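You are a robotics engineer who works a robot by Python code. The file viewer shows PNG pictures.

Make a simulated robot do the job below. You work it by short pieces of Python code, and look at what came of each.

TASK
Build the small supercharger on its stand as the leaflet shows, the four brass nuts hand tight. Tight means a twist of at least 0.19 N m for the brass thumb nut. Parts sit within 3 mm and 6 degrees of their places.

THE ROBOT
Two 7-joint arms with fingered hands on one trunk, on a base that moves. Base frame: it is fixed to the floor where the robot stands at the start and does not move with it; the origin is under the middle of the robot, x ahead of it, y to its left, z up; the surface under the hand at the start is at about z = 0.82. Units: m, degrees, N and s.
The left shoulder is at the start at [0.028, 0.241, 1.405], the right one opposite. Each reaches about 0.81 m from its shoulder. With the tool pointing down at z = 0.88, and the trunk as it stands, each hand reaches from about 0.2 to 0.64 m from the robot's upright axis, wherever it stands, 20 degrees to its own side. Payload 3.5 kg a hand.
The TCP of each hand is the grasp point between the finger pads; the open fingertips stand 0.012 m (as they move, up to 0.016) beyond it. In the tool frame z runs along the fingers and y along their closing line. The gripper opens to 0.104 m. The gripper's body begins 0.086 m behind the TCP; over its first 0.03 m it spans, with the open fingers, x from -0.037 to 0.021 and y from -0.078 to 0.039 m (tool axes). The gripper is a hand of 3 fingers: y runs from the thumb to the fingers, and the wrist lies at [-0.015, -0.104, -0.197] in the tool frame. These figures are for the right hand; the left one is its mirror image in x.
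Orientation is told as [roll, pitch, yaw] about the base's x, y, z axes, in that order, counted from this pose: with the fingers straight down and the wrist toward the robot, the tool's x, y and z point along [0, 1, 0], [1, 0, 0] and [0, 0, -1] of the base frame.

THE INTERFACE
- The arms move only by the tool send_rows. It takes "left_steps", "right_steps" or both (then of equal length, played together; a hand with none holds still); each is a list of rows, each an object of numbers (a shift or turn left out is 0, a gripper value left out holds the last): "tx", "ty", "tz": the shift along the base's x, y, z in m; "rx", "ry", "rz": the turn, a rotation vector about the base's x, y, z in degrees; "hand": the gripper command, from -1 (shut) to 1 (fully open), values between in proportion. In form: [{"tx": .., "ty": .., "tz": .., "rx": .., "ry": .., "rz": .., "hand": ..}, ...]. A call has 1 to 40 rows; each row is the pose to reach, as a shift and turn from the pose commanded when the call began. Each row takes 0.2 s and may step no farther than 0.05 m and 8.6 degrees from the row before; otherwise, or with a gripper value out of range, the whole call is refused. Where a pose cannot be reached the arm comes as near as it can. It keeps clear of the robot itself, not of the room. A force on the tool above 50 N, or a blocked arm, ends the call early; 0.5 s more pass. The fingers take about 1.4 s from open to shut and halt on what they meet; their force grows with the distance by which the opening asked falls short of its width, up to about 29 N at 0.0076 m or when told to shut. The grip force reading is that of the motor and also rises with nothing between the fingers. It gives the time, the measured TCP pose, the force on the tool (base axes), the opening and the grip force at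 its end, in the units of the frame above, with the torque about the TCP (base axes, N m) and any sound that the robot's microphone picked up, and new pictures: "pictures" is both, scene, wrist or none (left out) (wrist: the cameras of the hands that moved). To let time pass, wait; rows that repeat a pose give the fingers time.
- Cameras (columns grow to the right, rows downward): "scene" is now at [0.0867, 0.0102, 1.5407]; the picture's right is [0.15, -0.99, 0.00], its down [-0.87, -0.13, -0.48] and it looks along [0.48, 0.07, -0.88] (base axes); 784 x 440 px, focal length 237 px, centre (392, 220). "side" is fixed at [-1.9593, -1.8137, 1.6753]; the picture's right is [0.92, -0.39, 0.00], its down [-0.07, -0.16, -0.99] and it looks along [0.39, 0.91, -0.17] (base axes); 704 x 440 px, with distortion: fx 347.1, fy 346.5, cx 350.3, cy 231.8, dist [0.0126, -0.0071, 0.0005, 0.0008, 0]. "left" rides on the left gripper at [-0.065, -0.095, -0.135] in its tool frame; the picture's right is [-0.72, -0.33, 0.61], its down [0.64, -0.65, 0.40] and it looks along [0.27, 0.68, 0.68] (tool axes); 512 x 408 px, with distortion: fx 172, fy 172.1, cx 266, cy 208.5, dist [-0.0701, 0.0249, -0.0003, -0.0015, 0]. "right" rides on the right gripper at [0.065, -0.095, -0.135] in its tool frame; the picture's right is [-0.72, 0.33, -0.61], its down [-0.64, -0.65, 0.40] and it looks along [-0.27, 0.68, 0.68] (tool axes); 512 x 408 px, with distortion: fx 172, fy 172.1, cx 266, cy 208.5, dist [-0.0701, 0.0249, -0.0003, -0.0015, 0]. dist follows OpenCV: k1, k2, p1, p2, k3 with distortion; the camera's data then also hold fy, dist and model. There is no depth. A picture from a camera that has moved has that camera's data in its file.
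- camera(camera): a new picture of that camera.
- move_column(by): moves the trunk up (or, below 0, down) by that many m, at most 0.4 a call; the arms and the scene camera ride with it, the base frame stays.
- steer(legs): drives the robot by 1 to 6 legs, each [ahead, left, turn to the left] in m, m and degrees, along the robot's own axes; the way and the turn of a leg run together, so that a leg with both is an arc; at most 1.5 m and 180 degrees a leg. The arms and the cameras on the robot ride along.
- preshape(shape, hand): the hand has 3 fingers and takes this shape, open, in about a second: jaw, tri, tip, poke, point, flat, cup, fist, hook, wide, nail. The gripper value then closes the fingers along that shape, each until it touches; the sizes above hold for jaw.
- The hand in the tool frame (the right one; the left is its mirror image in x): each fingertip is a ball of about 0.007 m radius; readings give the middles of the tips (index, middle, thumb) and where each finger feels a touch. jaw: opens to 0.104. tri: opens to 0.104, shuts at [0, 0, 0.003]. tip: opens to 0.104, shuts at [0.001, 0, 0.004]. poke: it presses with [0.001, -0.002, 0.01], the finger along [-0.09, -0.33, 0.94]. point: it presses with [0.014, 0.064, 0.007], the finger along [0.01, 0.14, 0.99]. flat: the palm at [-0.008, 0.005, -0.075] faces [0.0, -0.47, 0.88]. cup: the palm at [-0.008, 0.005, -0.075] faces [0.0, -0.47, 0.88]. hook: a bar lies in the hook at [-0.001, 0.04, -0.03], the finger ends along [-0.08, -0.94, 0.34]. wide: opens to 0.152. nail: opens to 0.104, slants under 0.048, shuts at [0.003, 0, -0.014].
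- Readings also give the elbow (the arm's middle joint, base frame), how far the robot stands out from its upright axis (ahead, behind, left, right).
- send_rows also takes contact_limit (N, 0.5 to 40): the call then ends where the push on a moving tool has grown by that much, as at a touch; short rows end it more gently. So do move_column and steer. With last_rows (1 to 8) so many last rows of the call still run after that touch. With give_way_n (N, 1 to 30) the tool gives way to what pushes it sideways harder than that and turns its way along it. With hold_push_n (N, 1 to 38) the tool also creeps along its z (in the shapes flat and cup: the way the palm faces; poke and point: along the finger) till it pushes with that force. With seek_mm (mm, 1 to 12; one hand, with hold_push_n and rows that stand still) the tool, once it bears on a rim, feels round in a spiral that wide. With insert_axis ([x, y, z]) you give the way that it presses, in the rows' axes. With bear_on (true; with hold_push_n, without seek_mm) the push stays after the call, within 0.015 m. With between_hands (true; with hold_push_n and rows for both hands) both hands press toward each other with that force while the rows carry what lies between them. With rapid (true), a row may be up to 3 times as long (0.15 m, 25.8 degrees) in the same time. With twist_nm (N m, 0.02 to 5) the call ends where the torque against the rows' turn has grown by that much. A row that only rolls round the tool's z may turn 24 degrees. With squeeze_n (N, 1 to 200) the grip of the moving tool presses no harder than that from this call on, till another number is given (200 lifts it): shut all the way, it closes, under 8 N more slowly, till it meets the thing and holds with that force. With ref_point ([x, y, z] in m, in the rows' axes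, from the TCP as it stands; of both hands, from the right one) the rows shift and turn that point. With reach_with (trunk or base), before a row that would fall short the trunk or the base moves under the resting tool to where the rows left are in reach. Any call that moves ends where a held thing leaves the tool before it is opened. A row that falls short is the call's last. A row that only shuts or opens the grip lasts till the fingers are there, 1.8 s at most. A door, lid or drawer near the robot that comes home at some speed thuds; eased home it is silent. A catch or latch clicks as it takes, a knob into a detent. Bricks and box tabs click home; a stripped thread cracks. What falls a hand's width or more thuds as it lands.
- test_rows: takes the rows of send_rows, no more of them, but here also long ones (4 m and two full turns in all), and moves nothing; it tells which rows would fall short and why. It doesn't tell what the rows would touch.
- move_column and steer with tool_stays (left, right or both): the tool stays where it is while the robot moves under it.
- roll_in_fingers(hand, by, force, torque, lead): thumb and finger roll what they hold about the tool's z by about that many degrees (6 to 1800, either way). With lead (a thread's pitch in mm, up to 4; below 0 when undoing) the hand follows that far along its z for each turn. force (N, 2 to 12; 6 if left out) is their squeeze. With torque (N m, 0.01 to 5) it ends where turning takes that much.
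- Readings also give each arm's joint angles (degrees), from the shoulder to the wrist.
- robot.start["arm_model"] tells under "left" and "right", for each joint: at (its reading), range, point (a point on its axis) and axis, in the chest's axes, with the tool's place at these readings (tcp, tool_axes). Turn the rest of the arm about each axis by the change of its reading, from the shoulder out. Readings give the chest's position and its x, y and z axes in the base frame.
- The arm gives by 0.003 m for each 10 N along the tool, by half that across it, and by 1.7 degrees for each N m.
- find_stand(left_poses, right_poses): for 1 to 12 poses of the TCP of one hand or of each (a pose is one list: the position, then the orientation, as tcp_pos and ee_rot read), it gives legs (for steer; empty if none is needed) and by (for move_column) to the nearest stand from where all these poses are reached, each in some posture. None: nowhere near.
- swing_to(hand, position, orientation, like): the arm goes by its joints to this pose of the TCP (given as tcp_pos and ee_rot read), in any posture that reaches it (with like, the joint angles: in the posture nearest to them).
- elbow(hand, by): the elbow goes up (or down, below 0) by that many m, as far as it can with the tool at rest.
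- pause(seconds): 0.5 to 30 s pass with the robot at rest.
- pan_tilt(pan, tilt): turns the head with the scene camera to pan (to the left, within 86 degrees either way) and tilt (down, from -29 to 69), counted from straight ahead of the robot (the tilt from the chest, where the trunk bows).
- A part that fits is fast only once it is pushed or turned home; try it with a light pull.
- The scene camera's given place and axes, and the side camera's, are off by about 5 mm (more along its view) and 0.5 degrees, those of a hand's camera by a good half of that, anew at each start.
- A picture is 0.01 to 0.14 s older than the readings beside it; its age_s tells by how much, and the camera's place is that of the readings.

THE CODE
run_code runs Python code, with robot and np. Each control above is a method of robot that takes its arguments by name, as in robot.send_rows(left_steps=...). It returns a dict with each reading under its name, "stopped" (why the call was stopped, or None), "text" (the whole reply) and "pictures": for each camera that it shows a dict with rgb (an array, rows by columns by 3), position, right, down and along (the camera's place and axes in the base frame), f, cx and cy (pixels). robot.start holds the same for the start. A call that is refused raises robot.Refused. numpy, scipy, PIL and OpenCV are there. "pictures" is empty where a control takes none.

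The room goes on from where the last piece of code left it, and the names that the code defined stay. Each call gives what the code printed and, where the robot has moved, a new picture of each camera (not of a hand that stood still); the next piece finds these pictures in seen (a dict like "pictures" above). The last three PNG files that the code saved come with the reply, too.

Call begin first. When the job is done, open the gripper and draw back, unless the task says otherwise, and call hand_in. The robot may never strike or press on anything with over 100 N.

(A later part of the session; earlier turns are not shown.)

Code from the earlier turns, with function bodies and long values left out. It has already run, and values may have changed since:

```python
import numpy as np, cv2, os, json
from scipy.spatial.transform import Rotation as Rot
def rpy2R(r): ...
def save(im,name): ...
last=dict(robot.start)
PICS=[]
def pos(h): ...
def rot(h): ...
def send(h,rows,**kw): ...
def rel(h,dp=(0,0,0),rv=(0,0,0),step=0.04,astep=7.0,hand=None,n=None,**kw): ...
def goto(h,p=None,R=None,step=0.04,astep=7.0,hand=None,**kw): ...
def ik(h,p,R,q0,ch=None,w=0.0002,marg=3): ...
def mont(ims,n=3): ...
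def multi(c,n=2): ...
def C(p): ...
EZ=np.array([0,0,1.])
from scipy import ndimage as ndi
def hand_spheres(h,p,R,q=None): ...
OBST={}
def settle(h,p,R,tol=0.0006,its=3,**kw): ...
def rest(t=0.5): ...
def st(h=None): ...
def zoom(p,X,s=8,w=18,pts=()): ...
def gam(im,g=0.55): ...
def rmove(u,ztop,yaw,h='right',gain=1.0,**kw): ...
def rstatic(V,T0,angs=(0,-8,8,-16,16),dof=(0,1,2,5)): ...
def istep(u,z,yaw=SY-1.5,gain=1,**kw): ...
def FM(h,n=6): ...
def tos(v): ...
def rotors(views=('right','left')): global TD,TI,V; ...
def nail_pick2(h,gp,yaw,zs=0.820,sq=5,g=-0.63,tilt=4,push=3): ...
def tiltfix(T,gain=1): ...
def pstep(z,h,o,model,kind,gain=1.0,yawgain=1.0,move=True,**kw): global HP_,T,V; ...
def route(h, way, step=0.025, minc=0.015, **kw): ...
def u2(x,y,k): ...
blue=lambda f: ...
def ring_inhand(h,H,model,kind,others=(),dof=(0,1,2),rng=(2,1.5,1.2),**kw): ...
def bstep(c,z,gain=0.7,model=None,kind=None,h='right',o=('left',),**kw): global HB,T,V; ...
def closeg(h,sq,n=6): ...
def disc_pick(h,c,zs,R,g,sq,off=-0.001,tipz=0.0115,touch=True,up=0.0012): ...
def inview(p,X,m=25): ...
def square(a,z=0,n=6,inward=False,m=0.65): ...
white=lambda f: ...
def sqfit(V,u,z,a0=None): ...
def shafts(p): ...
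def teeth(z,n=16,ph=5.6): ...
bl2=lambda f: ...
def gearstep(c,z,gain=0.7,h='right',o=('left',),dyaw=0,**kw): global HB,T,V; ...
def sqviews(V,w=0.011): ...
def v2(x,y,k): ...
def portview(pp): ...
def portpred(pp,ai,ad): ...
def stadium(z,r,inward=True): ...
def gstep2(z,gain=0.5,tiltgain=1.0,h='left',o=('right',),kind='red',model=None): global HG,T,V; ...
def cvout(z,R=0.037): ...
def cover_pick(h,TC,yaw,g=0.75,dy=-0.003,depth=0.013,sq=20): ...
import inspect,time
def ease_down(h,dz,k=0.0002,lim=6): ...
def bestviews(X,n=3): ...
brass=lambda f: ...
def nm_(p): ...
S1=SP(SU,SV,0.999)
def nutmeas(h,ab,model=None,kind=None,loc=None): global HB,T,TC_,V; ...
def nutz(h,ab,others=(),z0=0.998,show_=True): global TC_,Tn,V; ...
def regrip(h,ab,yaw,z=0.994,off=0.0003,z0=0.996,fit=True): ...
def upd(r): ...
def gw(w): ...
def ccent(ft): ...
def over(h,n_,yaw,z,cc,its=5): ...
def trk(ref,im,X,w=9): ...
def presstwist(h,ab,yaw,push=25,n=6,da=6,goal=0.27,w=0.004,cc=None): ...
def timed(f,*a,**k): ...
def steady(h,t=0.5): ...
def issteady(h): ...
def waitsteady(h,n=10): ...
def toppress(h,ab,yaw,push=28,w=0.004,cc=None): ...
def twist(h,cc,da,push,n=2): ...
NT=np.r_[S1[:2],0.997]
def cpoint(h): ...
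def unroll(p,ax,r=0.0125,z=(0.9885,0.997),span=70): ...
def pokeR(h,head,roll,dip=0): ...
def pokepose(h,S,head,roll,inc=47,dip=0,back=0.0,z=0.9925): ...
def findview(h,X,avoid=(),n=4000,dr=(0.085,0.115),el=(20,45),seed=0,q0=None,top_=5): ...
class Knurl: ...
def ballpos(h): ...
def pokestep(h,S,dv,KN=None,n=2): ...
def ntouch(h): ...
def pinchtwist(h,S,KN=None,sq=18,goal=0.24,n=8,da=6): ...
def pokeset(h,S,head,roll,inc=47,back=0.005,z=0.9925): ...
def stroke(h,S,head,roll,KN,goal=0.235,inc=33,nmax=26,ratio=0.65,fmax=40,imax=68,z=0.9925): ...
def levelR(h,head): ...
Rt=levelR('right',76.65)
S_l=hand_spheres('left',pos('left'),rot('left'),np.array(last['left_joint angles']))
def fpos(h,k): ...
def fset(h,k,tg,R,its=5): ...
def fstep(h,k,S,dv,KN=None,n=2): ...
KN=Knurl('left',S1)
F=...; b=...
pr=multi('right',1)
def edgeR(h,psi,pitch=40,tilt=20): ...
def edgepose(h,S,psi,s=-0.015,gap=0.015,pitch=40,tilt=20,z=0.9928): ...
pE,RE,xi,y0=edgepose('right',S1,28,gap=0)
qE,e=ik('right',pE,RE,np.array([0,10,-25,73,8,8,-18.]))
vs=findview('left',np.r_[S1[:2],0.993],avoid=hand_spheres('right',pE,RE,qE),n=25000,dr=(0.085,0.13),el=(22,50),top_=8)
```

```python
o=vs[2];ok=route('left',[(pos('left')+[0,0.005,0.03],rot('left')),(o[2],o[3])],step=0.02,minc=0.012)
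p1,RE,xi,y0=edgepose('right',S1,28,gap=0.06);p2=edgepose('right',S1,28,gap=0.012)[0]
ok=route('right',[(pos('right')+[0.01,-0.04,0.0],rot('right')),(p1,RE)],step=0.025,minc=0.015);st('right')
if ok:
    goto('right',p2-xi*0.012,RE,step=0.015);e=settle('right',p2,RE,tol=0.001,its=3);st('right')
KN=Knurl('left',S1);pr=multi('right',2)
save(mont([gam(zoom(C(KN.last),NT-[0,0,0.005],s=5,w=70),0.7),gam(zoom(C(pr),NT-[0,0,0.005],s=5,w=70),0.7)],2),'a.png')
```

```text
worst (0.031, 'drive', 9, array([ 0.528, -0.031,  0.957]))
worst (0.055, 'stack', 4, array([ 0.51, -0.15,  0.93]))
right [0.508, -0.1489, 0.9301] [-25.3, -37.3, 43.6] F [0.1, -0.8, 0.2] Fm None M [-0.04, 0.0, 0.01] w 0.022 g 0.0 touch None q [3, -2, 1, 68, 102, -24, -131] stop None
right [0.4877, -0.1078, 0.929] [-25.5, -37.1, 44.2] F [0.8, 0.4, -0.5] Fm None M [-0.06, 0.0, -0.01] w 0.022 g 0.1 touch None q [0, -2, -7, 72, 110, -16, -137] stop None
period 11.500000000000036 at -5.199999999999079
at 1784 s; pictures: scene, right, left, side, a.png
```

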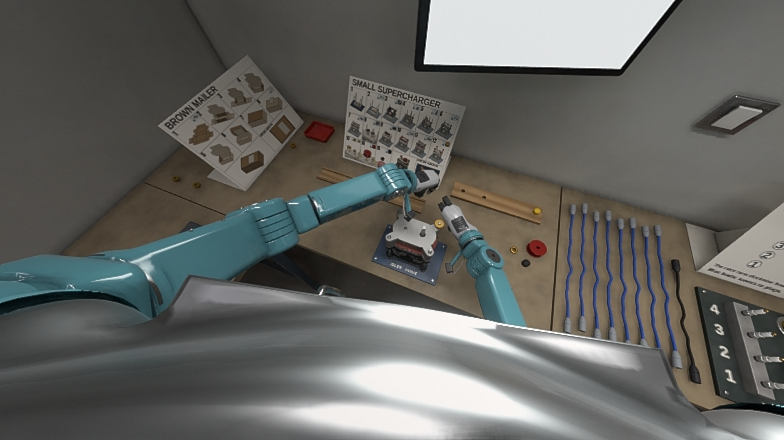

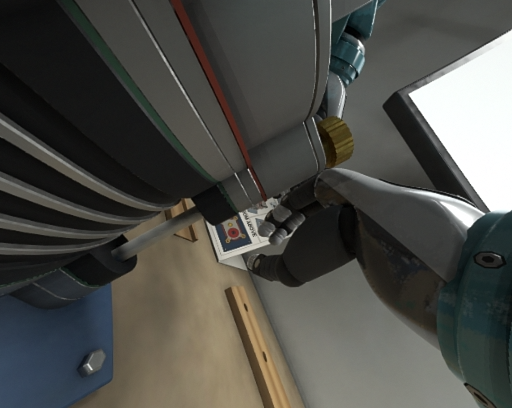

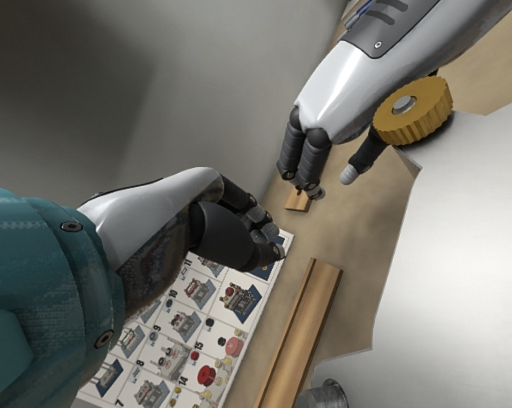

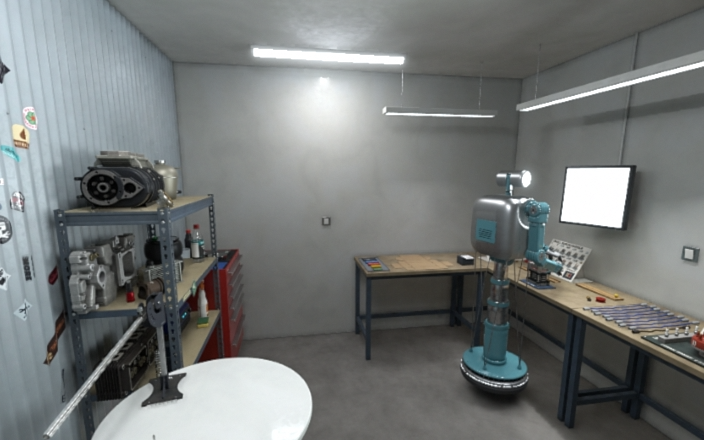

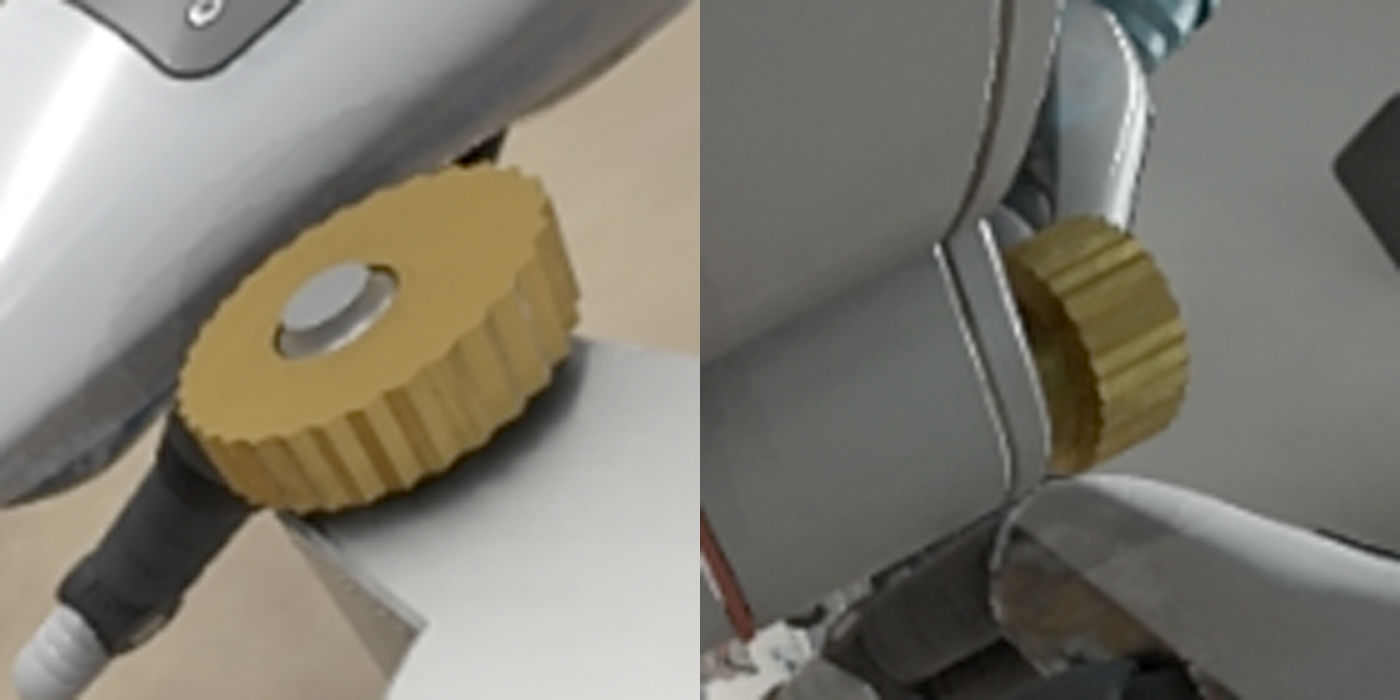

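```python
def estep(h,S,dv,xi,y0,KN=None,n=2,m=1):
    t0=time.time();s0=last['time'];row=lambda f:dict(zip(('tx','ty','tz'),map(float,dv*f)))
    send(h,[row((i+1)/m) for i in range(m)]+[row(1)]*n)
    F=np.array(last[h+'_mean force']);Fi=np.array(last[h+'_wrist_force']);M=np.array(last[h+'_moment']);t_=np.cross(EZ,-xi)
    Ma=M+np.cross(pos(h)-np.r_[S[:2],0.993],Fi)
    ax=rot(h).T@(np.r_[S[:2],0.993]+(-xi)*0.0125-pos(h))
    print('Fn %.1f Ft %.1f Fz %.1f tau %.3f | inst Fn %.1f Ft %.1f M_axis %s'%(-F@xi,F@t_,F[2],0.0125*F@t_,-Fi@xi,Fi@t_,Ma.round(2)),'rim',(ax*1000).round(1),'ratio %.0f'%((time.time()-t0)/(last['time']-s0)),KN.add() if KN else '')
    return -F@xi,F@t_,F[2]
tot=0.005;Fn,Ft,Fz=estep('right',S1,xi*0.005,xi,y0,KN)
for i in range(10):
    Fn,Ft,Fz=estep('right',S1,xi*0.0025,xi,y0,KN);tot+=0.0025
    if Fn>14 or abs(Fz)>12 or last['stopped']: break
pr=multi('right',1)
save(mont([gam(zoom(C(KN.last),NT-[0,0,0.005],s=5,w=70),0.7),gam(zoom(C(pr),NT-[0,0,0.005],s=5,w=70),0.7)],2),'a.png')
if Fn>10 and abs(Fz)<12:
    for i in range(4):
        Fn,Ft,Fz=estep('right',S1,-y0*0.003,xi,y0,KN)
        if Ft>11 or last['stopped'] or Fn>28: break
rel('right',-xi*(0.004+Fn*0.0006),step=0.04);st('right');print(KN.add())
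save(gam(np.vstack(KN.ims[-22:]),0.7),'b.png')
```

```text
Fn -0.5 Ft -0.0 Fz -0.1 tau -0.001 | inst Fn -0.3 Ft -1.1 M_axis [-0.01  0.08 -0.05] rim [ 23.1   1.7 -99.6] ratio 1 knurl cw +0.1 tot +0.1 (amp 22 shift [-0.2  0.7])
Fn 0.2 Ft 0.2 Fz -0.4 tau 0.003 | inst Fn -0.5 Ft -1.1 M_axis [-0.02  0.11 -0.03] rim [ 20.1   2.6 -99. ] ratio 1 knurl cw -0.1 tot -0.0 (amp 23 shift [0.  0.2])
Fn 0.5 Ft 0.1 Fz -0.6 tau 0.001 | inst Fn 1.6 Ft 0.5 M_axis [-0.05 -0.05 -0.06] rim [ 18.1   2.  -97.7] ratio 8 knurl cw +0.2 tot +0.1 (amp 21 shift [0.3 0.1])
Fn 3.4 Ft 1.1 Fz -0.8 tau 0.014 | inst Fn 4.1 Ft 0.2 M_axis [-0.11  0.01 -0.15] rim [ 17.4   1.3 -98.2] ratio 17 knurl cw -0.1 tot +0.0 (amp 21 shift [0.7 0.1])
Fn 6.0 Ft 1.9 Fz -1.1 tau 0.023 | inst Fn 6.1 Ft 2.9 M_axis [ 0.03 -0.02  0.04] rim [ 16.7   0.3 -97.5] ratio 20 knurl cw +3.5 tot +3.6 (amp 4 shift [ 25.  -11.6])
Fn 9.8 Ft 3.6 Fz -0.3 tau 0.045 | inst Fn 13.9 Ft 6.5 M_axis [ 0.06 -0.04 -0.06] rim [ 16.8  -0.7 -98. ] ratio 20 knurl cw -3.4 tot +0.2 (amp 22 shift [ 2.2 -0.7])
Fn 12.6 Ft 4.4 Fz -0.3 tau 0.055 | inst Fn 11.9 Ft 4.7 M_axis [-0.01 -0.    0.03] rim [ 16.2   0.2 -98.4] ratio 17 knurl cw +3.4 tot +3.5 (amp 4 shift [ 27.  -12.7])
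Fn 15.6 Ft 5.8 Fz -0.4 tau 0.073 | inst Fn 9.2 Ft 0.9 M_axis [-0.07  0.02  0.04] rim [ 15.3   0.4 -99.7] ratio 17 knurl cw -3.4 tot +0.2 (amp 22 shift [ 3.3 -1. ])
Fn 16.2 Ft 10.1 Fz -1.8 tau 0.126 | inst Fn 16.6 Ft 7.2 M_axis [-0.09  0.07 -0.06] rim [ 15.7   1.  -97.1] ratio 21 knurl cw +0.2 tot +0.4 (amp 19 shift [ 3.9 -1.5])
Fn 15.1 Ft 9.5 Fz -1.3 tau 0.119 | inst Fn 20.6 Ft 13.4 M_axis [ 0.05  0.08 -0.04] rim [ 16.3   2.8 -94.9] ratio 18 knurl cw -5.5 tot -5.2 (amp 3 shift [ 30.  -13.8])
Fn 15.7 Ft 9.4 Fz -0.6 tau 0.118 | inst Fn 14.7 Ft 6.6 M_axis [-0.04 -0.02  0.03] rim [ 17.    3.7 -94.3] ratio 16 knurl cw +0.5 tot -4.6 (amp 4 shift [ 30.5 -14.2])
Fn 15.8 Ft 8.4 Fz -0.7 tau 0.105 | inst Fn 22.3 Ft 13.0 M_axis [ 0.06 -0.09 -0.15] rim [ 17.4   7.3 -92.6] ratio 18 knurl cw -2.7 tot -7.3 (amp 4 shift [ 28.  -13.3])
right [0.4733, -0.1041, 0.9262] [-24.8, -36.7, 43.9] F [1.6, -0.8, 0.7] Fm None M [0.05, 0.07, 0.09] w 0.022 g 0.0 touch None q [-2, 1, -12, 75, 118, -13, -141] stop None
knurl cw +0.6 tot -6.7 (amp 4 shift [ 23.1 -11.6])
at 1793 s; pictures: scene, right, side, a.png, b.png
```

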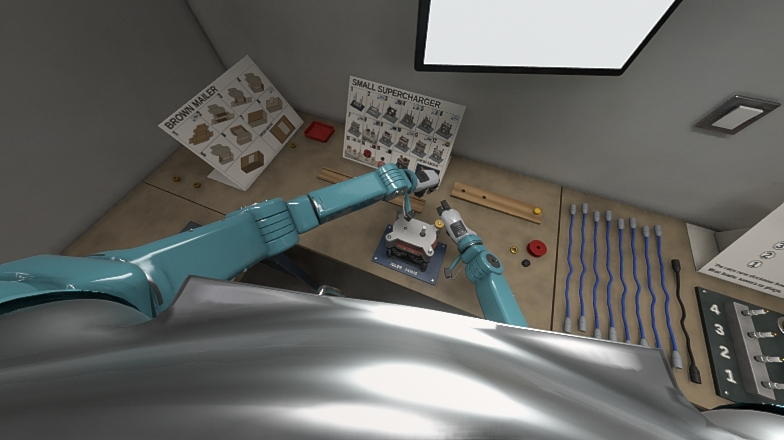

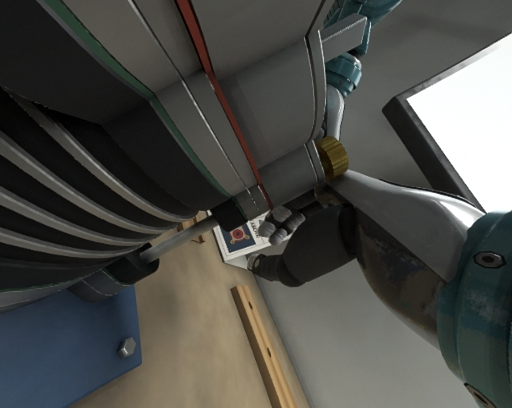

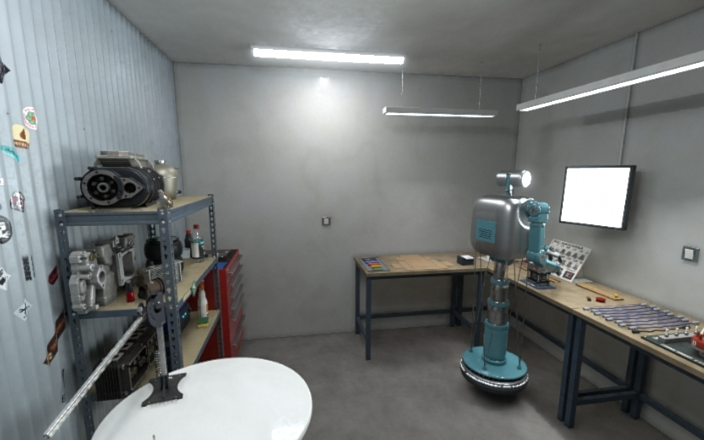

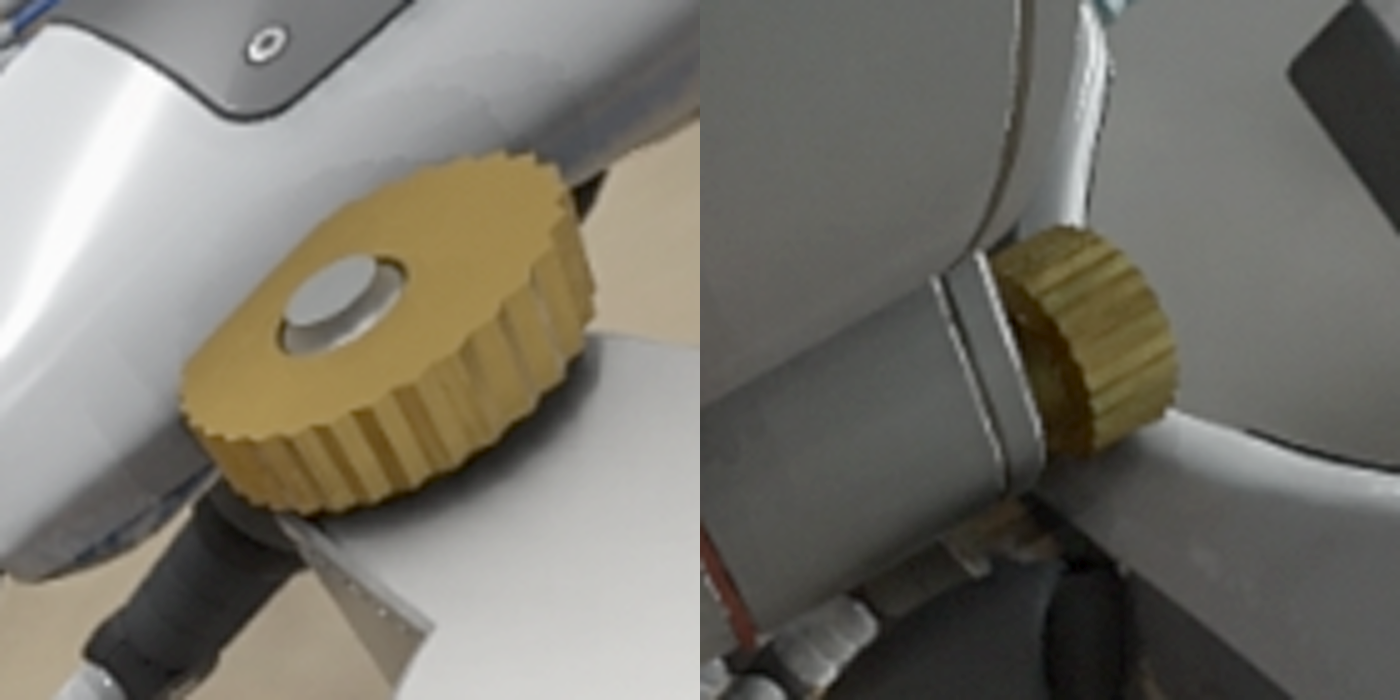

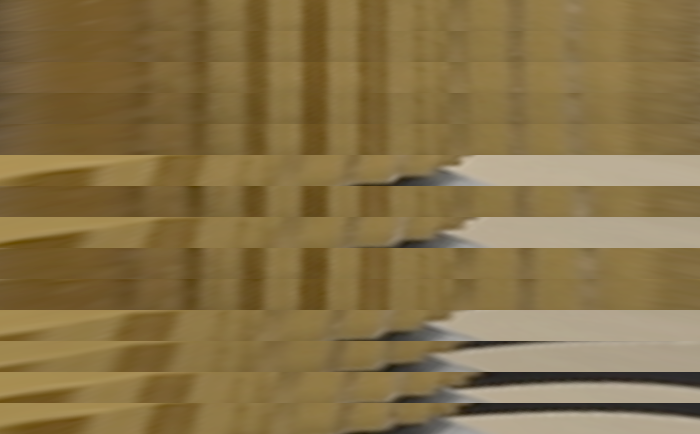

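```python
def _add(s,p=None):
    p=multi(s.h,2) if p is None else p
    u,v=s.uv.round().astype(int);w=11;m=9
    f=lambda a:(a['rgb'][...,0].astype(np.float32)-a['rgb'][...,2])/(a['rgb'].astype(np.float32).sum(2)+30)*100
    A=f(s.ref);B=np.pad(f(p),30,mode='edge')
    cc_=cv2.matchTemplate(B[v+30-w-m:v+30+w+m+1,u+30-w-m:u+30+w+m+1],A[v-w:v+w+1,u-w:u+w+1],cv2.TM_CCOEFF_NORMED)
    j,i=np.unravel_index(cc_[1:-1,1:-1].argmax(),(2*m-1,2*m-1));j+=1;i+=1
    sub=lambda a,b,c:0.5*(a-c)/(a-2*b+c)
    d=np.array([i-m+sub(*cc_[j,i-1:i+2]),j-m+sub(*cc_[j-1:j+2,i])])
    q=dict(s.ref);q['rgb']=cv2.warpAffine(p['rgb'],np.float32([[1,0,-d[0]],[0,1,-d[1]]]),(512,408),flags=cv2.INTER_CUBIC)
    im=unroll(q,s.S,z=(0.990,0.996));s.ims.append(im[::2]);pr=im.astype(float).mean((0,2));a=np.arange(-70,70,0.2)[:len(pr)]
    pr=pr-ndi.uniform_filter1d(pr,57)
    if s.per is None:
        en=ndi.uniform_filter1d(pr**2,150);en[abs(a)>35]=0;s.a0=a[en.argmax()];s.w=np.exp(-((a-s.a0)/16)**2);s.per=11.25
    z=(pr*s.w*np.exp(-2j*np.pi*(a-s.a0)/s.per)).sum();ph=np.angle(z)/2/np.pi*s.per
    dd=0 if s.ph is None else (ph-s.ph+2)%s.per-2
    s.ph=ph;s.tot+=dd;s.last=p
    return 'knurl cw %+.1f tot %+.1f (amp %.0f shift %s)'%(dd,s.tot,abs(z)/50,d.round(1))
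Knurl.add=_add
i0=max(i for i,p in enumerate(PICS) if p is KN.ref);KN.ph=None;KN.tot=0;KN.ims=[];KN.per=None
for p in PICS[i0:]:
    if p['h']=='left': print(KN.add(p))
save(cv2.resize(gam(np.vstack(KN.ims),0.7),None,fx=1.5,fy=1.5),'b.png')
```

```text
knurl cw +0.0 tot +0.0 (amp 22 shift [-0. -0.])
knurl cw +0.0 tot +0.0 (amp 22 shift [-0.2  0.7])
knurl cw +0.1 tot +0.2 (amp 22 shift [0.1 0.2])
knurl cw -0.1 tot +0.0 (amp 20 shift [0.3 0.1])
knurl cw +0.3 tot +0.3 (amp 20 shift [0.9 0.1])
knurl cw -0.3 tot +0.0 (amp 23 shift [1.4 0. ])
knurl cw +0.3 tot +0.4 (amp 21 shift [ 2.4 -0.6])
knurl cw +0.0 tot +0.4 (amp 21 shift [ 3.  -0.9])
knurl cw -0.3 tot +0.1 (amp 21 shift [ 3.3 -0.9])
knurl cw +0.8 tot +0.9 (amp 18 shift [ 4.3 -1.6])
knurl cw -0.7 tot +0.2 (amp 20 shift [ 3.4 -1.1])
knurl cw +0.8 tot +1.0 (amp 18 shift [ 4.4 -1.7])
knurl cw +0.5 tot +1.6 (amp 21 shift [ 4.2 -1.6])
knurl cw -0.7 tot +0.9 (amp 22 shift [-0.2 -0.1])
at 1793 s; pictures: b.png
```

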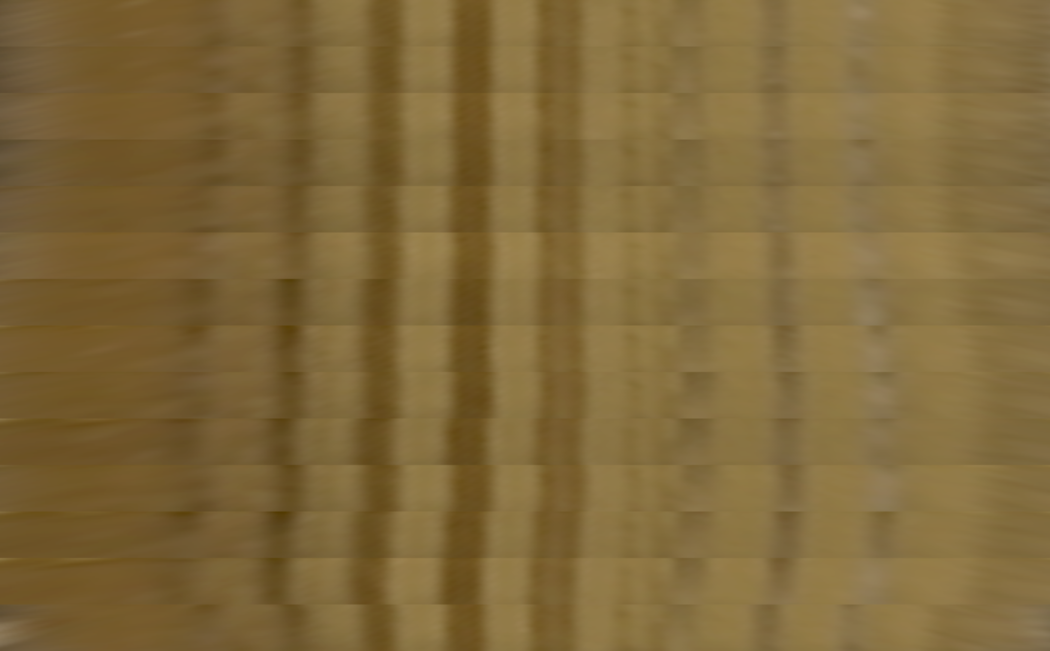

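```python
p2=edgepose('right',S1,28,gap=0.003)[0];e=settle('right',p2,RE,tol=0.001,its=3);print(KN.add());im0=KN.last
Fn,Ft,Fz=estep('right',S1,xi*0.016,xi,y0,KN,m=2)
if Fn<20: Fn,Ft,Fz=estep('right',S1,xi*min(0.006,(22-Fn)/1300),xi,y0,KN)
Fn,Ft,Fz=estep('right',S1,-y0*0.014,xi,y0,KN,m=2,n=2)
Fn,Ft,Fz=estep('right',S1,-y0*0.0,xi,y0,KN,m=1,n=2)
rel('right',-xi*(0.005+Fn*0.0007),step=0.04);st('right');print(KN.add())
save(mont([gam(zoom(C(p),NT-[0,0,0.005],s=8,w=48),0.7) for p in (im0,KN.last)],2),'a.png');save(cv2.resize(gam(np.vstack(KN.ims[-7:]),0.7),None,fx=1.5,fy=1.5),'b.png')
```

```text
knurl cw -0.1 tot +0.7 (amp 21 shift [-0.   0.1])
Fn 16.3 Ft 3.5 Fz 0.2 tau 0.044 | inst Fn 10.6 Ft 0.9 M_axis [ 0.02 -0.03  0.08] rim [ 17.1  -1.  -96.1] ratio 17 knurl cw +0.2 tot +0.9 (amp 21 shift [ 3.2 -0. ])
Fn 21.1 Ft 6.7 Fz 0.5 tau 0.084 | inst Fn 21.0 Ft 8.1 M_axis [ 0.15 -0.05  0.06] rim [ 17.   -2.5 -96.4] ratio 24 knurl cw +0.3 tot +1.3 (amp 21 shift [ 4.2 -0.8])
Fn 23.3 Ft 8.2 Fz -0.3 tau 0.103 | inst Fn 17.1 Ft 2.4 M_axis [-0.06 -0.03  0.19] rim [ 17.1  10.5 -90.3] ratio 19 knurl cw +5.3 tot +6.5 (amp 18 shift [ 4.6 -0.9])
Fn 23.2 Ft 6.4 Fz -0.0 tau 0.081 | inst Fn 23.2 Ft 7.2 M_axis [ 0.17 -0.04  0.15] rim [ 17.  10. -89.] ratio 16 knurl cw +4.9 tot +11.5 (amp 14 shift [ 4.  -0.4])
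right [0.4717, -0.1067, 0.93] [-24.9, -36.9, 43.9] F [-0.3, -0.1, -0.1] Fm None M [0.02, 0.01, 0.01] w 0.022 g 0.0 touch None q [-3, 3, -13, 76, 118, -12, -140] stop None
knurl cw +1.6 tot +13.1 (amp 21 shift [ 0.2 -0.4])
at 1800 s; pictures: scene, right, side, a.png, b.png
```

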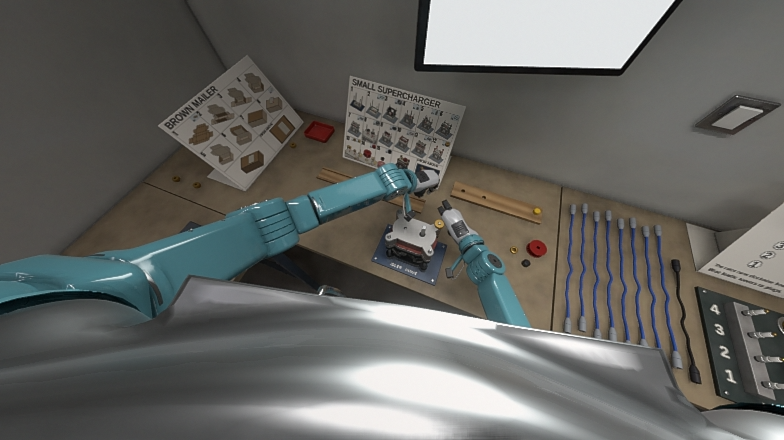

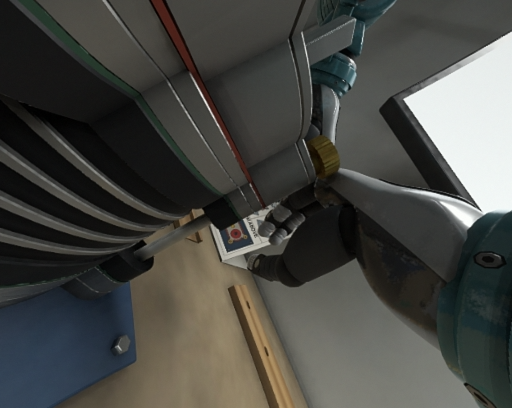

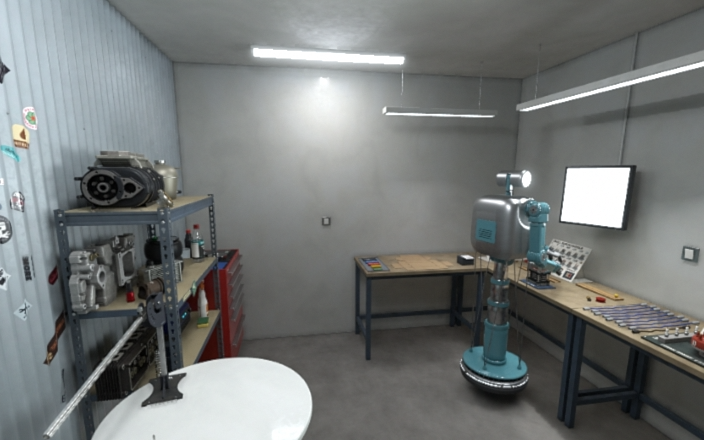

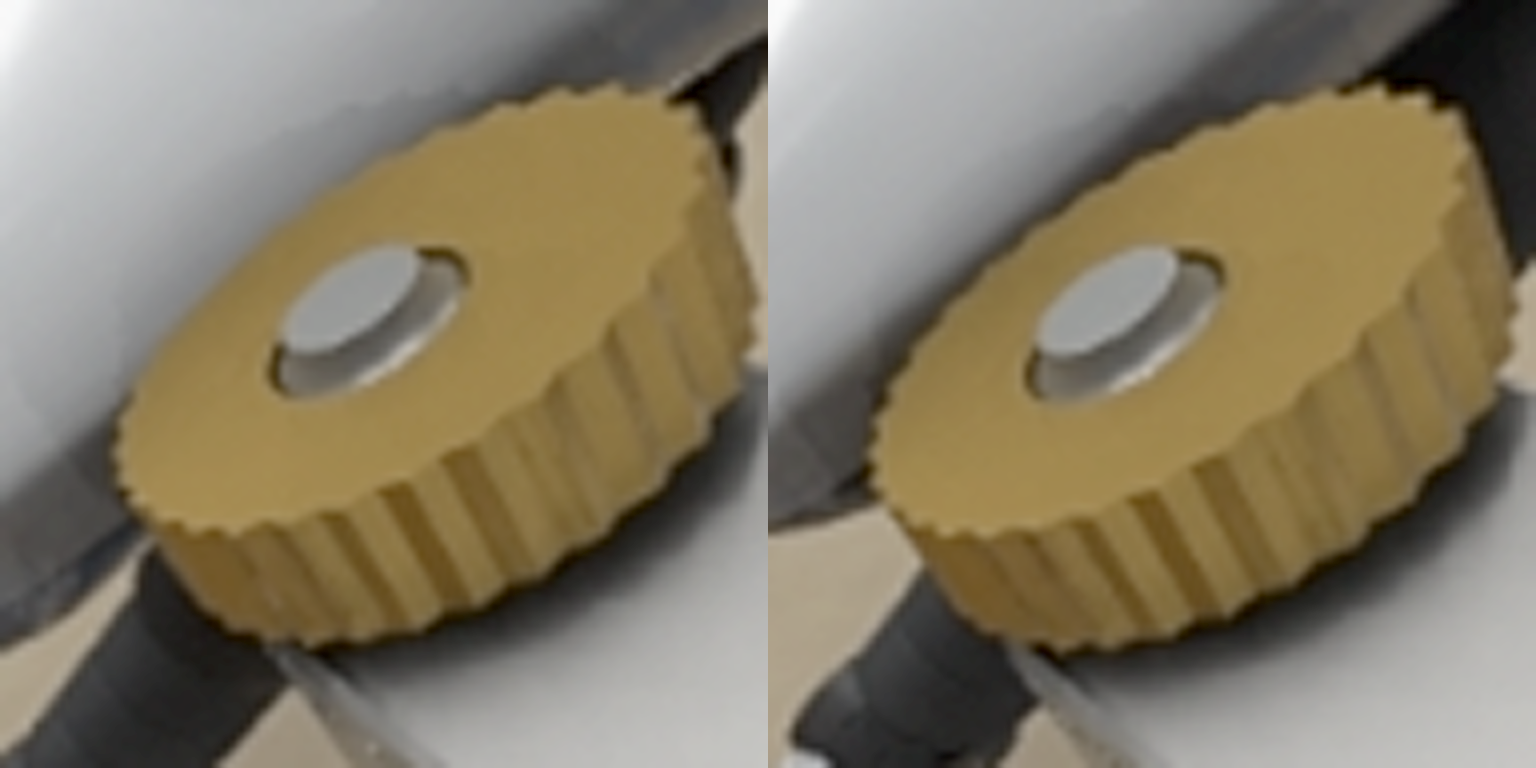

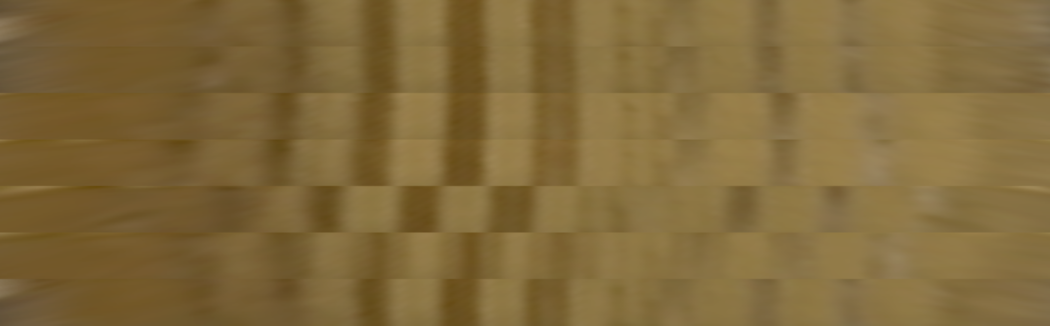

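```python
import inspect, time
from PIL import Image
for c in ['scene','left','right']:
    r=robot.camera(camera=c);Image.fromarray(r['pictures'][c]['rgb']).resize((r['pictures'][c]['rgb'].shape[1]*2,r['pictures'][c]['rgb'].shape[0]*2),Image.LANCZOS).save(f'v_{c}.png')
```

```text
at 1800 s; pictures: v_scene.png, v_left.png, v_right.png
```

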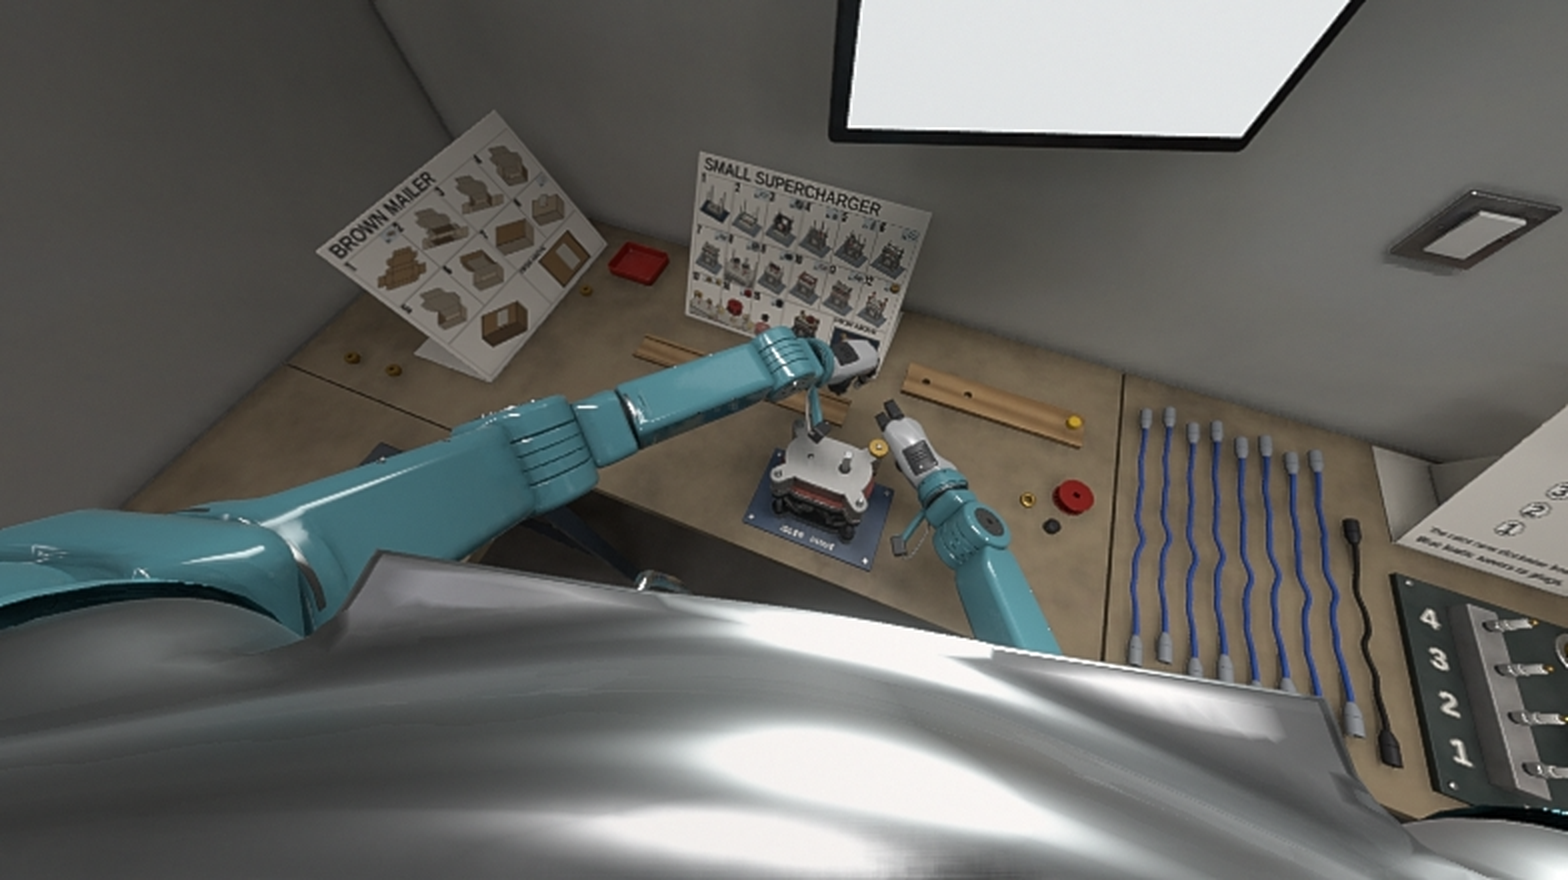

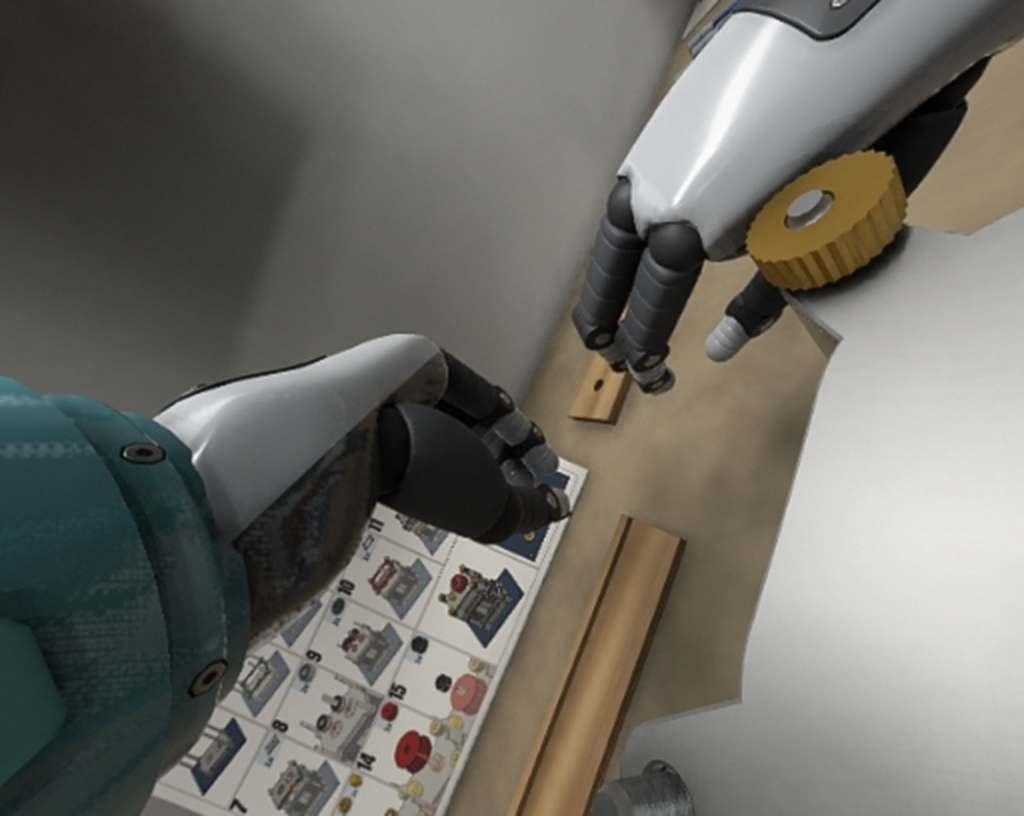

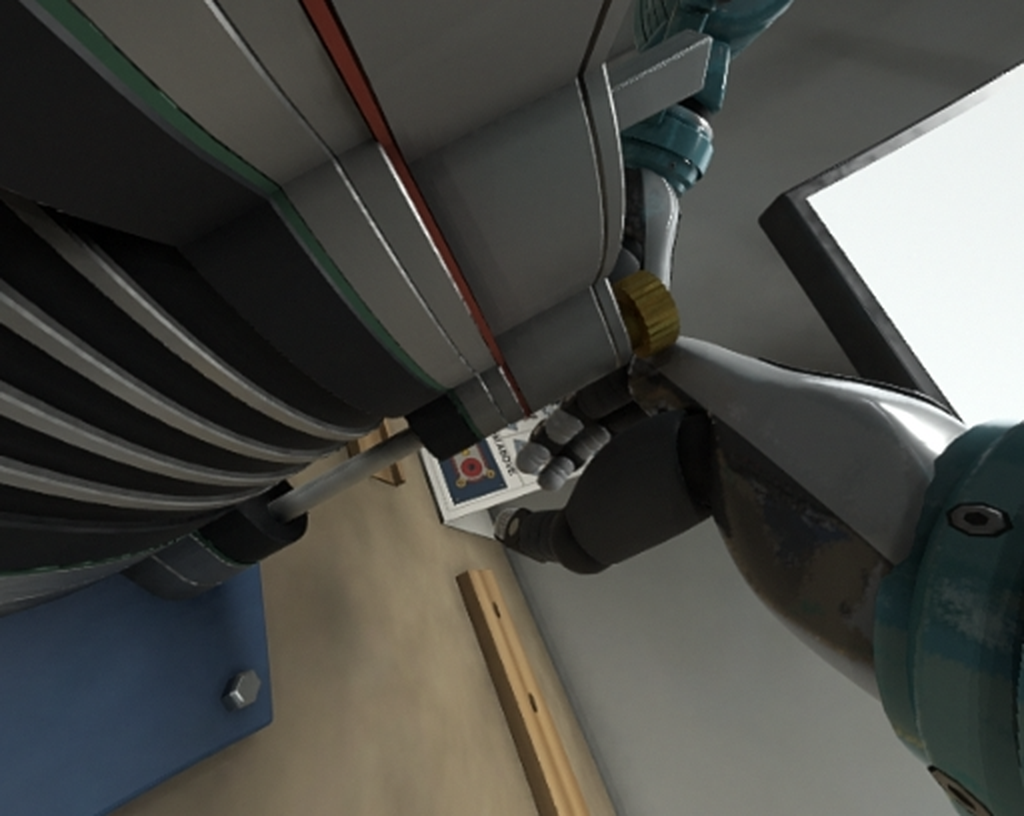

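```python
def roll(h,by,torque=None,lead=1.25,force=None):
    kw=dict(hand=h,by=by)
    if torque is not None: kw['torque']=torque
    if lead is not None: kw['lead']=lead
    if force is not None: kw['force']=force
    t0=time.time();s0=last['time']
    r=upd(robot.roll_in_fingers(**kw));print('[wall %.0f sim %.1f]'%(time.time()-t0,last['time']-s0));st(h);return r
print(xi, y0, S1)
def rimloc(h,S): return (rot(h).T@(np.r_[S[:2],0.993]-xi*0.0125-pos(h))*1000).round(1)
print(rimloc('right',S1)); st()
p0,_,_,_=edgepose('right',S1,28,gap=0.0)
print(p0,pos('right'),(pos('right')-p0)@xi,(pos('right')-p0)@y0,(pos('right')-p0)[2])
```

```text
[-0.4695  0.8829  0.    ] [0.8829 0.4695 0.    ] [ 0.4016 -0.0786  0.999 ]
[ 21.7  10.3 -88.4]
left [0.5275, -0.0316, 0.9581] [9.9, -11.5, -49.3] F [0.1, -0.1, 0.8] Fm None M [0.03, -0.02, 0.01] w 0.0079 g 0.1 touch None q [41, 7, -66, 61, 25, -30, 6] stop None
right [0.4717, -0.1067, 0.93] [-24.9, -36.9, 43.9] F [-0.3, -0.1, -0.1] Fm None M [0.02, 0.01, 0.01] w 0.022 g 0.0 touch None q [-3, 3, -13, 76, 118, -12, -140] stop None
[ 0.4818 -0.0972  0.9295] [ 0.4717 -0.1067  0.93  ] -0.003615564716046434 -0.013360208023156366 0.0004661355127898448
at 1800 s; pictures: none, as the robot has not moved
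```

```python
h='right'
rel(h,y0*0.014-xi*0.001,step=0.007);print(KN.add())
tot=0
for d in [0.007,0.006,0.004,0.003,0.002]:
    Fn,Ft,Fz=estep(h,S1,xi*d,xi,y0,KN,n=2);tot+=d
    if Fn>27 or last['stopped']: break
if not last['stopped']:
    for k in range(2):
        Fn,Ft,Fz=estep(h,S1,-y0*0.008,xi,y0,KN,n=2)
        if last['stopped']: break
rel(h,-xi*tot,step=0.04);st(h);print(KN.add(),rimloc(h,S1))
```

```text
knurl cw +0.2 tot +13.3 (amp 20 shift [0.3 0.1])
Fn 1.7 Ft 0.7 Fz 0.2 tau 0.008 | inst Fn 1.3 Ft 0.0 M_axis [0.02 0.12 0.03] rim [ 17.4  -0.2 -96. ] ratio 10 knurl cw +0.4 tot +13.7 (amp 21 shift [0.8 0.1])
Fn 8.9 Ft 3.2 Fz -0.5 tau 0.040 | inst Fn 11.6 Ft 4.8 M_axis [0.1  0.14 0.08] rim [ 16.2  -1.6 -96.5] ratio 14 knurl cw -0.1 tot +13.5 (amp 19 shift [ 2.2 -0.3])
Fn 14.1 Ft 4.6 Fz 0.5 tau 0.058 | inst Fn 13.5 Ft 4.7 M_axis [-0.04 -0.03  0.05] rim [ 15.4  -0.5 -97.3] ratio 16 knurl cw +0.7 tot +14.2 (amp 19 shift [ 3.2 -0.8])
Fn 16.0 Ft 5.6 Fz 0.2 tau 0.070 | inst Fn 22.2 Ft 10.0 M_axis [ 0.   -0.06  0.04] rim [ 16.2   0.2 -98.1] ratio 16 knurl cw +0.1 tot +14.3 (amp 19 shift [ 3.8 -1. ])
Fn 17.9 Ft 5.9 Fz 0.1 tau 0.073 | inst Fn 18.2 Ft 5.9 M_axis [-0.01 -0.07  0.11] rim [ 15.3  -1.  -99.6] ratio 16 knurl cw +0.7 tot +14.9 (amp 20 shift [ 4.2 -0.8])
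Fn 20.2 Ft 11.8 Fz -0.5 tau 0.147 | inst Fn 19.4 Ft 9.5 M_axis [ 0.01 -0.01  0.13] rim [ 15.7   4.5 -95.3] ratio 16 knurl cw +4.1 tot +19.0 (amp 18 shift [ 5.1 -1.9])
Fn 22.8 Ft 13.2 Fz -1.0 tau 0.165 | inst Fn 21.0 Ft 7.6 M_axis [-0.05 -0.13  0.13] rim [ 16.7  12.5 -92.3] ratio 17 knurl cw +3.0 tot +22.0 (amp 19 shift [ 5.6 -1.9])
right [0.4674, -0.1077, 0.9299] [-24.5, -36.9, 43.8] F [1.2, -0.3, -0.8] Fm None M [-0.02, 0.01, 0.01] w 0.022 g 0.0 touch None q [-3, 3, -13, 76, 119, -13, -140] stop None
knurl cw -1.4 tot +20.7 (amp 22 shift [-1.7  0.8]) [ 21.1  13.3 -85.3]
at 1808 s; pictures: scene, right, side
```

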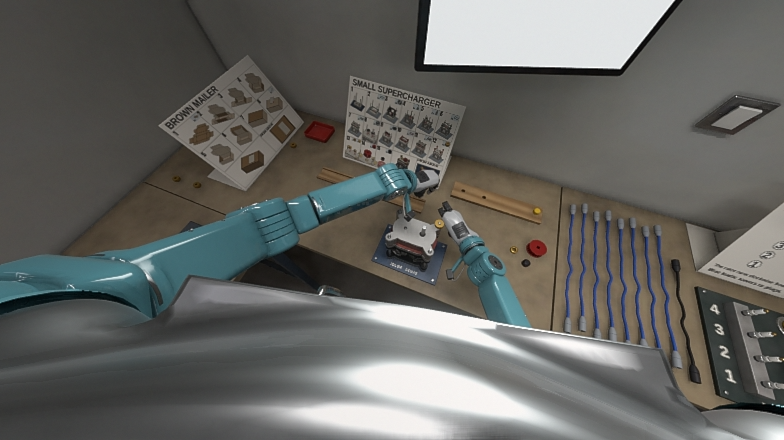

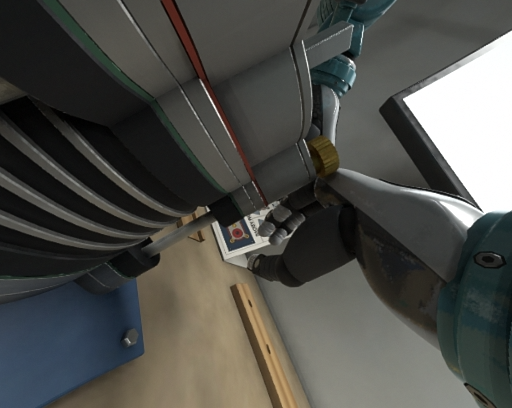

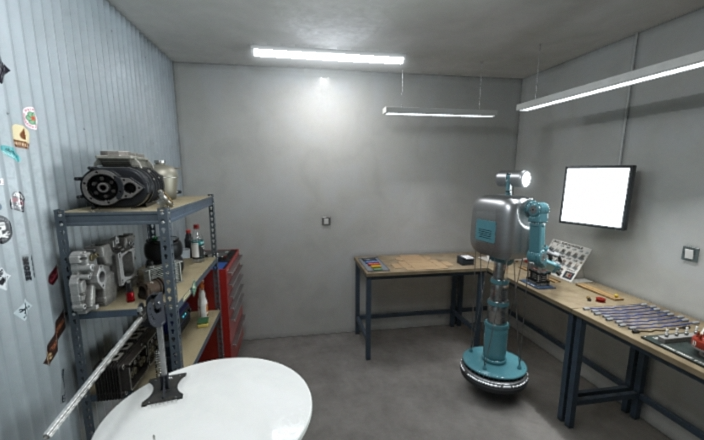

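```python
def elog(h,S,xi,y0,R0):
    # nut axis in the hand's own (unloaded) edge axes: normal, along, up
    v=R0@rot(h).T@(np.r_[S[:2],0.993]-pos(h))
    return np.array([v@xi,v@y0,v[2]])*1000
RE,_,_=edgeR('right',28)
def estep2(h,S,dv,xi,y0,R0,KN=None,n=2,m=1):
    t0=time.time();s0=last['time'];row=lambda f:dict(zip(('tx','ty','tz'),map(float,dv*f)))
    send(h,[row((i+1)/m) for i in range(m)]+[row(1)]*n)
    F=np.array(last[h+'_mean force']);Fi=np.array(last[h+'_wrist_force']);M=np.array(last[h+'_moment'])
    x_=rot(h)@R0.T@xi;x_[2]=0;x_/=np.linalg.norm(x_);t_=np.cross(EZ,-x_)
    Ma=M+np.cross(pos(h)-np.r_[S[:2],0.993],Fi)
    print('Fn %.1f Ft %.1f Fz %.1f tau %.3f | inst Fn %.1f Ft %.1f Mz %.2f'%(-F@x_,F@t_,F[2],0.0125*F@t_,-Fi@x_,Fi@t_,Ma[2]),'axis',elog(h,S,xi,y0,R0).round(1),'wall %.0f'%(time.time()-t0),KN.add() if KN else '')
    return -F@x_,F@t_,F[2]
h='right'
print(elog(h,S1,xi,y0,RE))
rel(h,y0*0.020,step=0.01);print(KN.add(),elog(h,S1,xi,y0,RE))
tot=0
for d in [0.010,0.010,0.005,0.003]:
    Fn,Ft,Fz=estep2(h,S1,xi*d,xi,y0,RE,KN,n=2);tot+=d
    if Fn>19 or last['stopped']: break
if not last['stopped']:
    for d in [0.013,0.009]:
        Fn,Ft,Fz=estep2(h,S1,-y0*d,xi,y0,RE,KN,n=2)
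        if last['stopped'] or Ft>18: break
rel(h,-xi*tot,step=0.04);st(h);rest(0.5);print(KN.add(),elog(h,S1,xi,y0,RE))
```

```text
[ 57.5813 -44.5942  62.1229]
knurl cw +0.5 tot +21.1 (amp 22 shift [0.1 0.4]) [ 58.6255 -66.4322  63.5764]
Fn 4.2 Ft 0.1 Fz -0.5 tau 0.002 | inst Fn 4.8 Ft 0.3 Mz -0.01 axis [ 50.6 -64.9  64.8] wall 5 knurl cw +0.3 tot +21.5 (amp 20 shift [1.2 0.4])
Fn 16.3 Ft 2.0 Fz 0.4 tau 0.025 | inst Fn 15.8 Ft 1.8 Mz -0.05 axis [ 51.6 -65.2  64. ] wall 6 knurl cw -0.3 tot +21.1 (amp 20 shift [3.  0.3])
Fn 19.9 Ft 0.9 Fz 2.0 tau 0.012 | inst Fn 20.1 Ft 1.1 Mz -0.06 axis [ 50.3 -66.2  64.1] wall 6 knurl cw -1.3 tot +19.8 (amp 20 shift [2.8 0.9])
Fn 22.2 Ft 13.7 Fz 0.5 tau 0.171 | inst Fn 22.4 Ft 11.6 Mz 0.03 axis [ 50.1 -58.6  64.3] wall 7 knurl cw +0.7 tot +20.5 (amp 18 shift [ 5.4 -2.1])
Fn 23.6 Ft 15.5 Fz 1.1 tau 0.194 | inst Fn 25.0 Ft 15.5 Mz -0.00 axis [ 50.9 -51.   65.5] wall 8 knurl cw +0.5 tot +21.0 (amp 17 shift [ 6.6 -3.1])
right [0.468, -0.1089, 0.9273] [-24.5, -36.8, 43.8] F [-1.0, -0.3, 0.1] Fm None M [-0.02, 0.05, 0.03] w 0.022 g 0.1 touch None q [-3, 3, -13, 76, 119, -12, -140] stop None
knurl cw -0.6 tot +20.4 (amp 22 shift [0.2 0.2]) [ 59.6026 -44.6904  65.577 ]
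at 1813 s; pictures: scene, side
```

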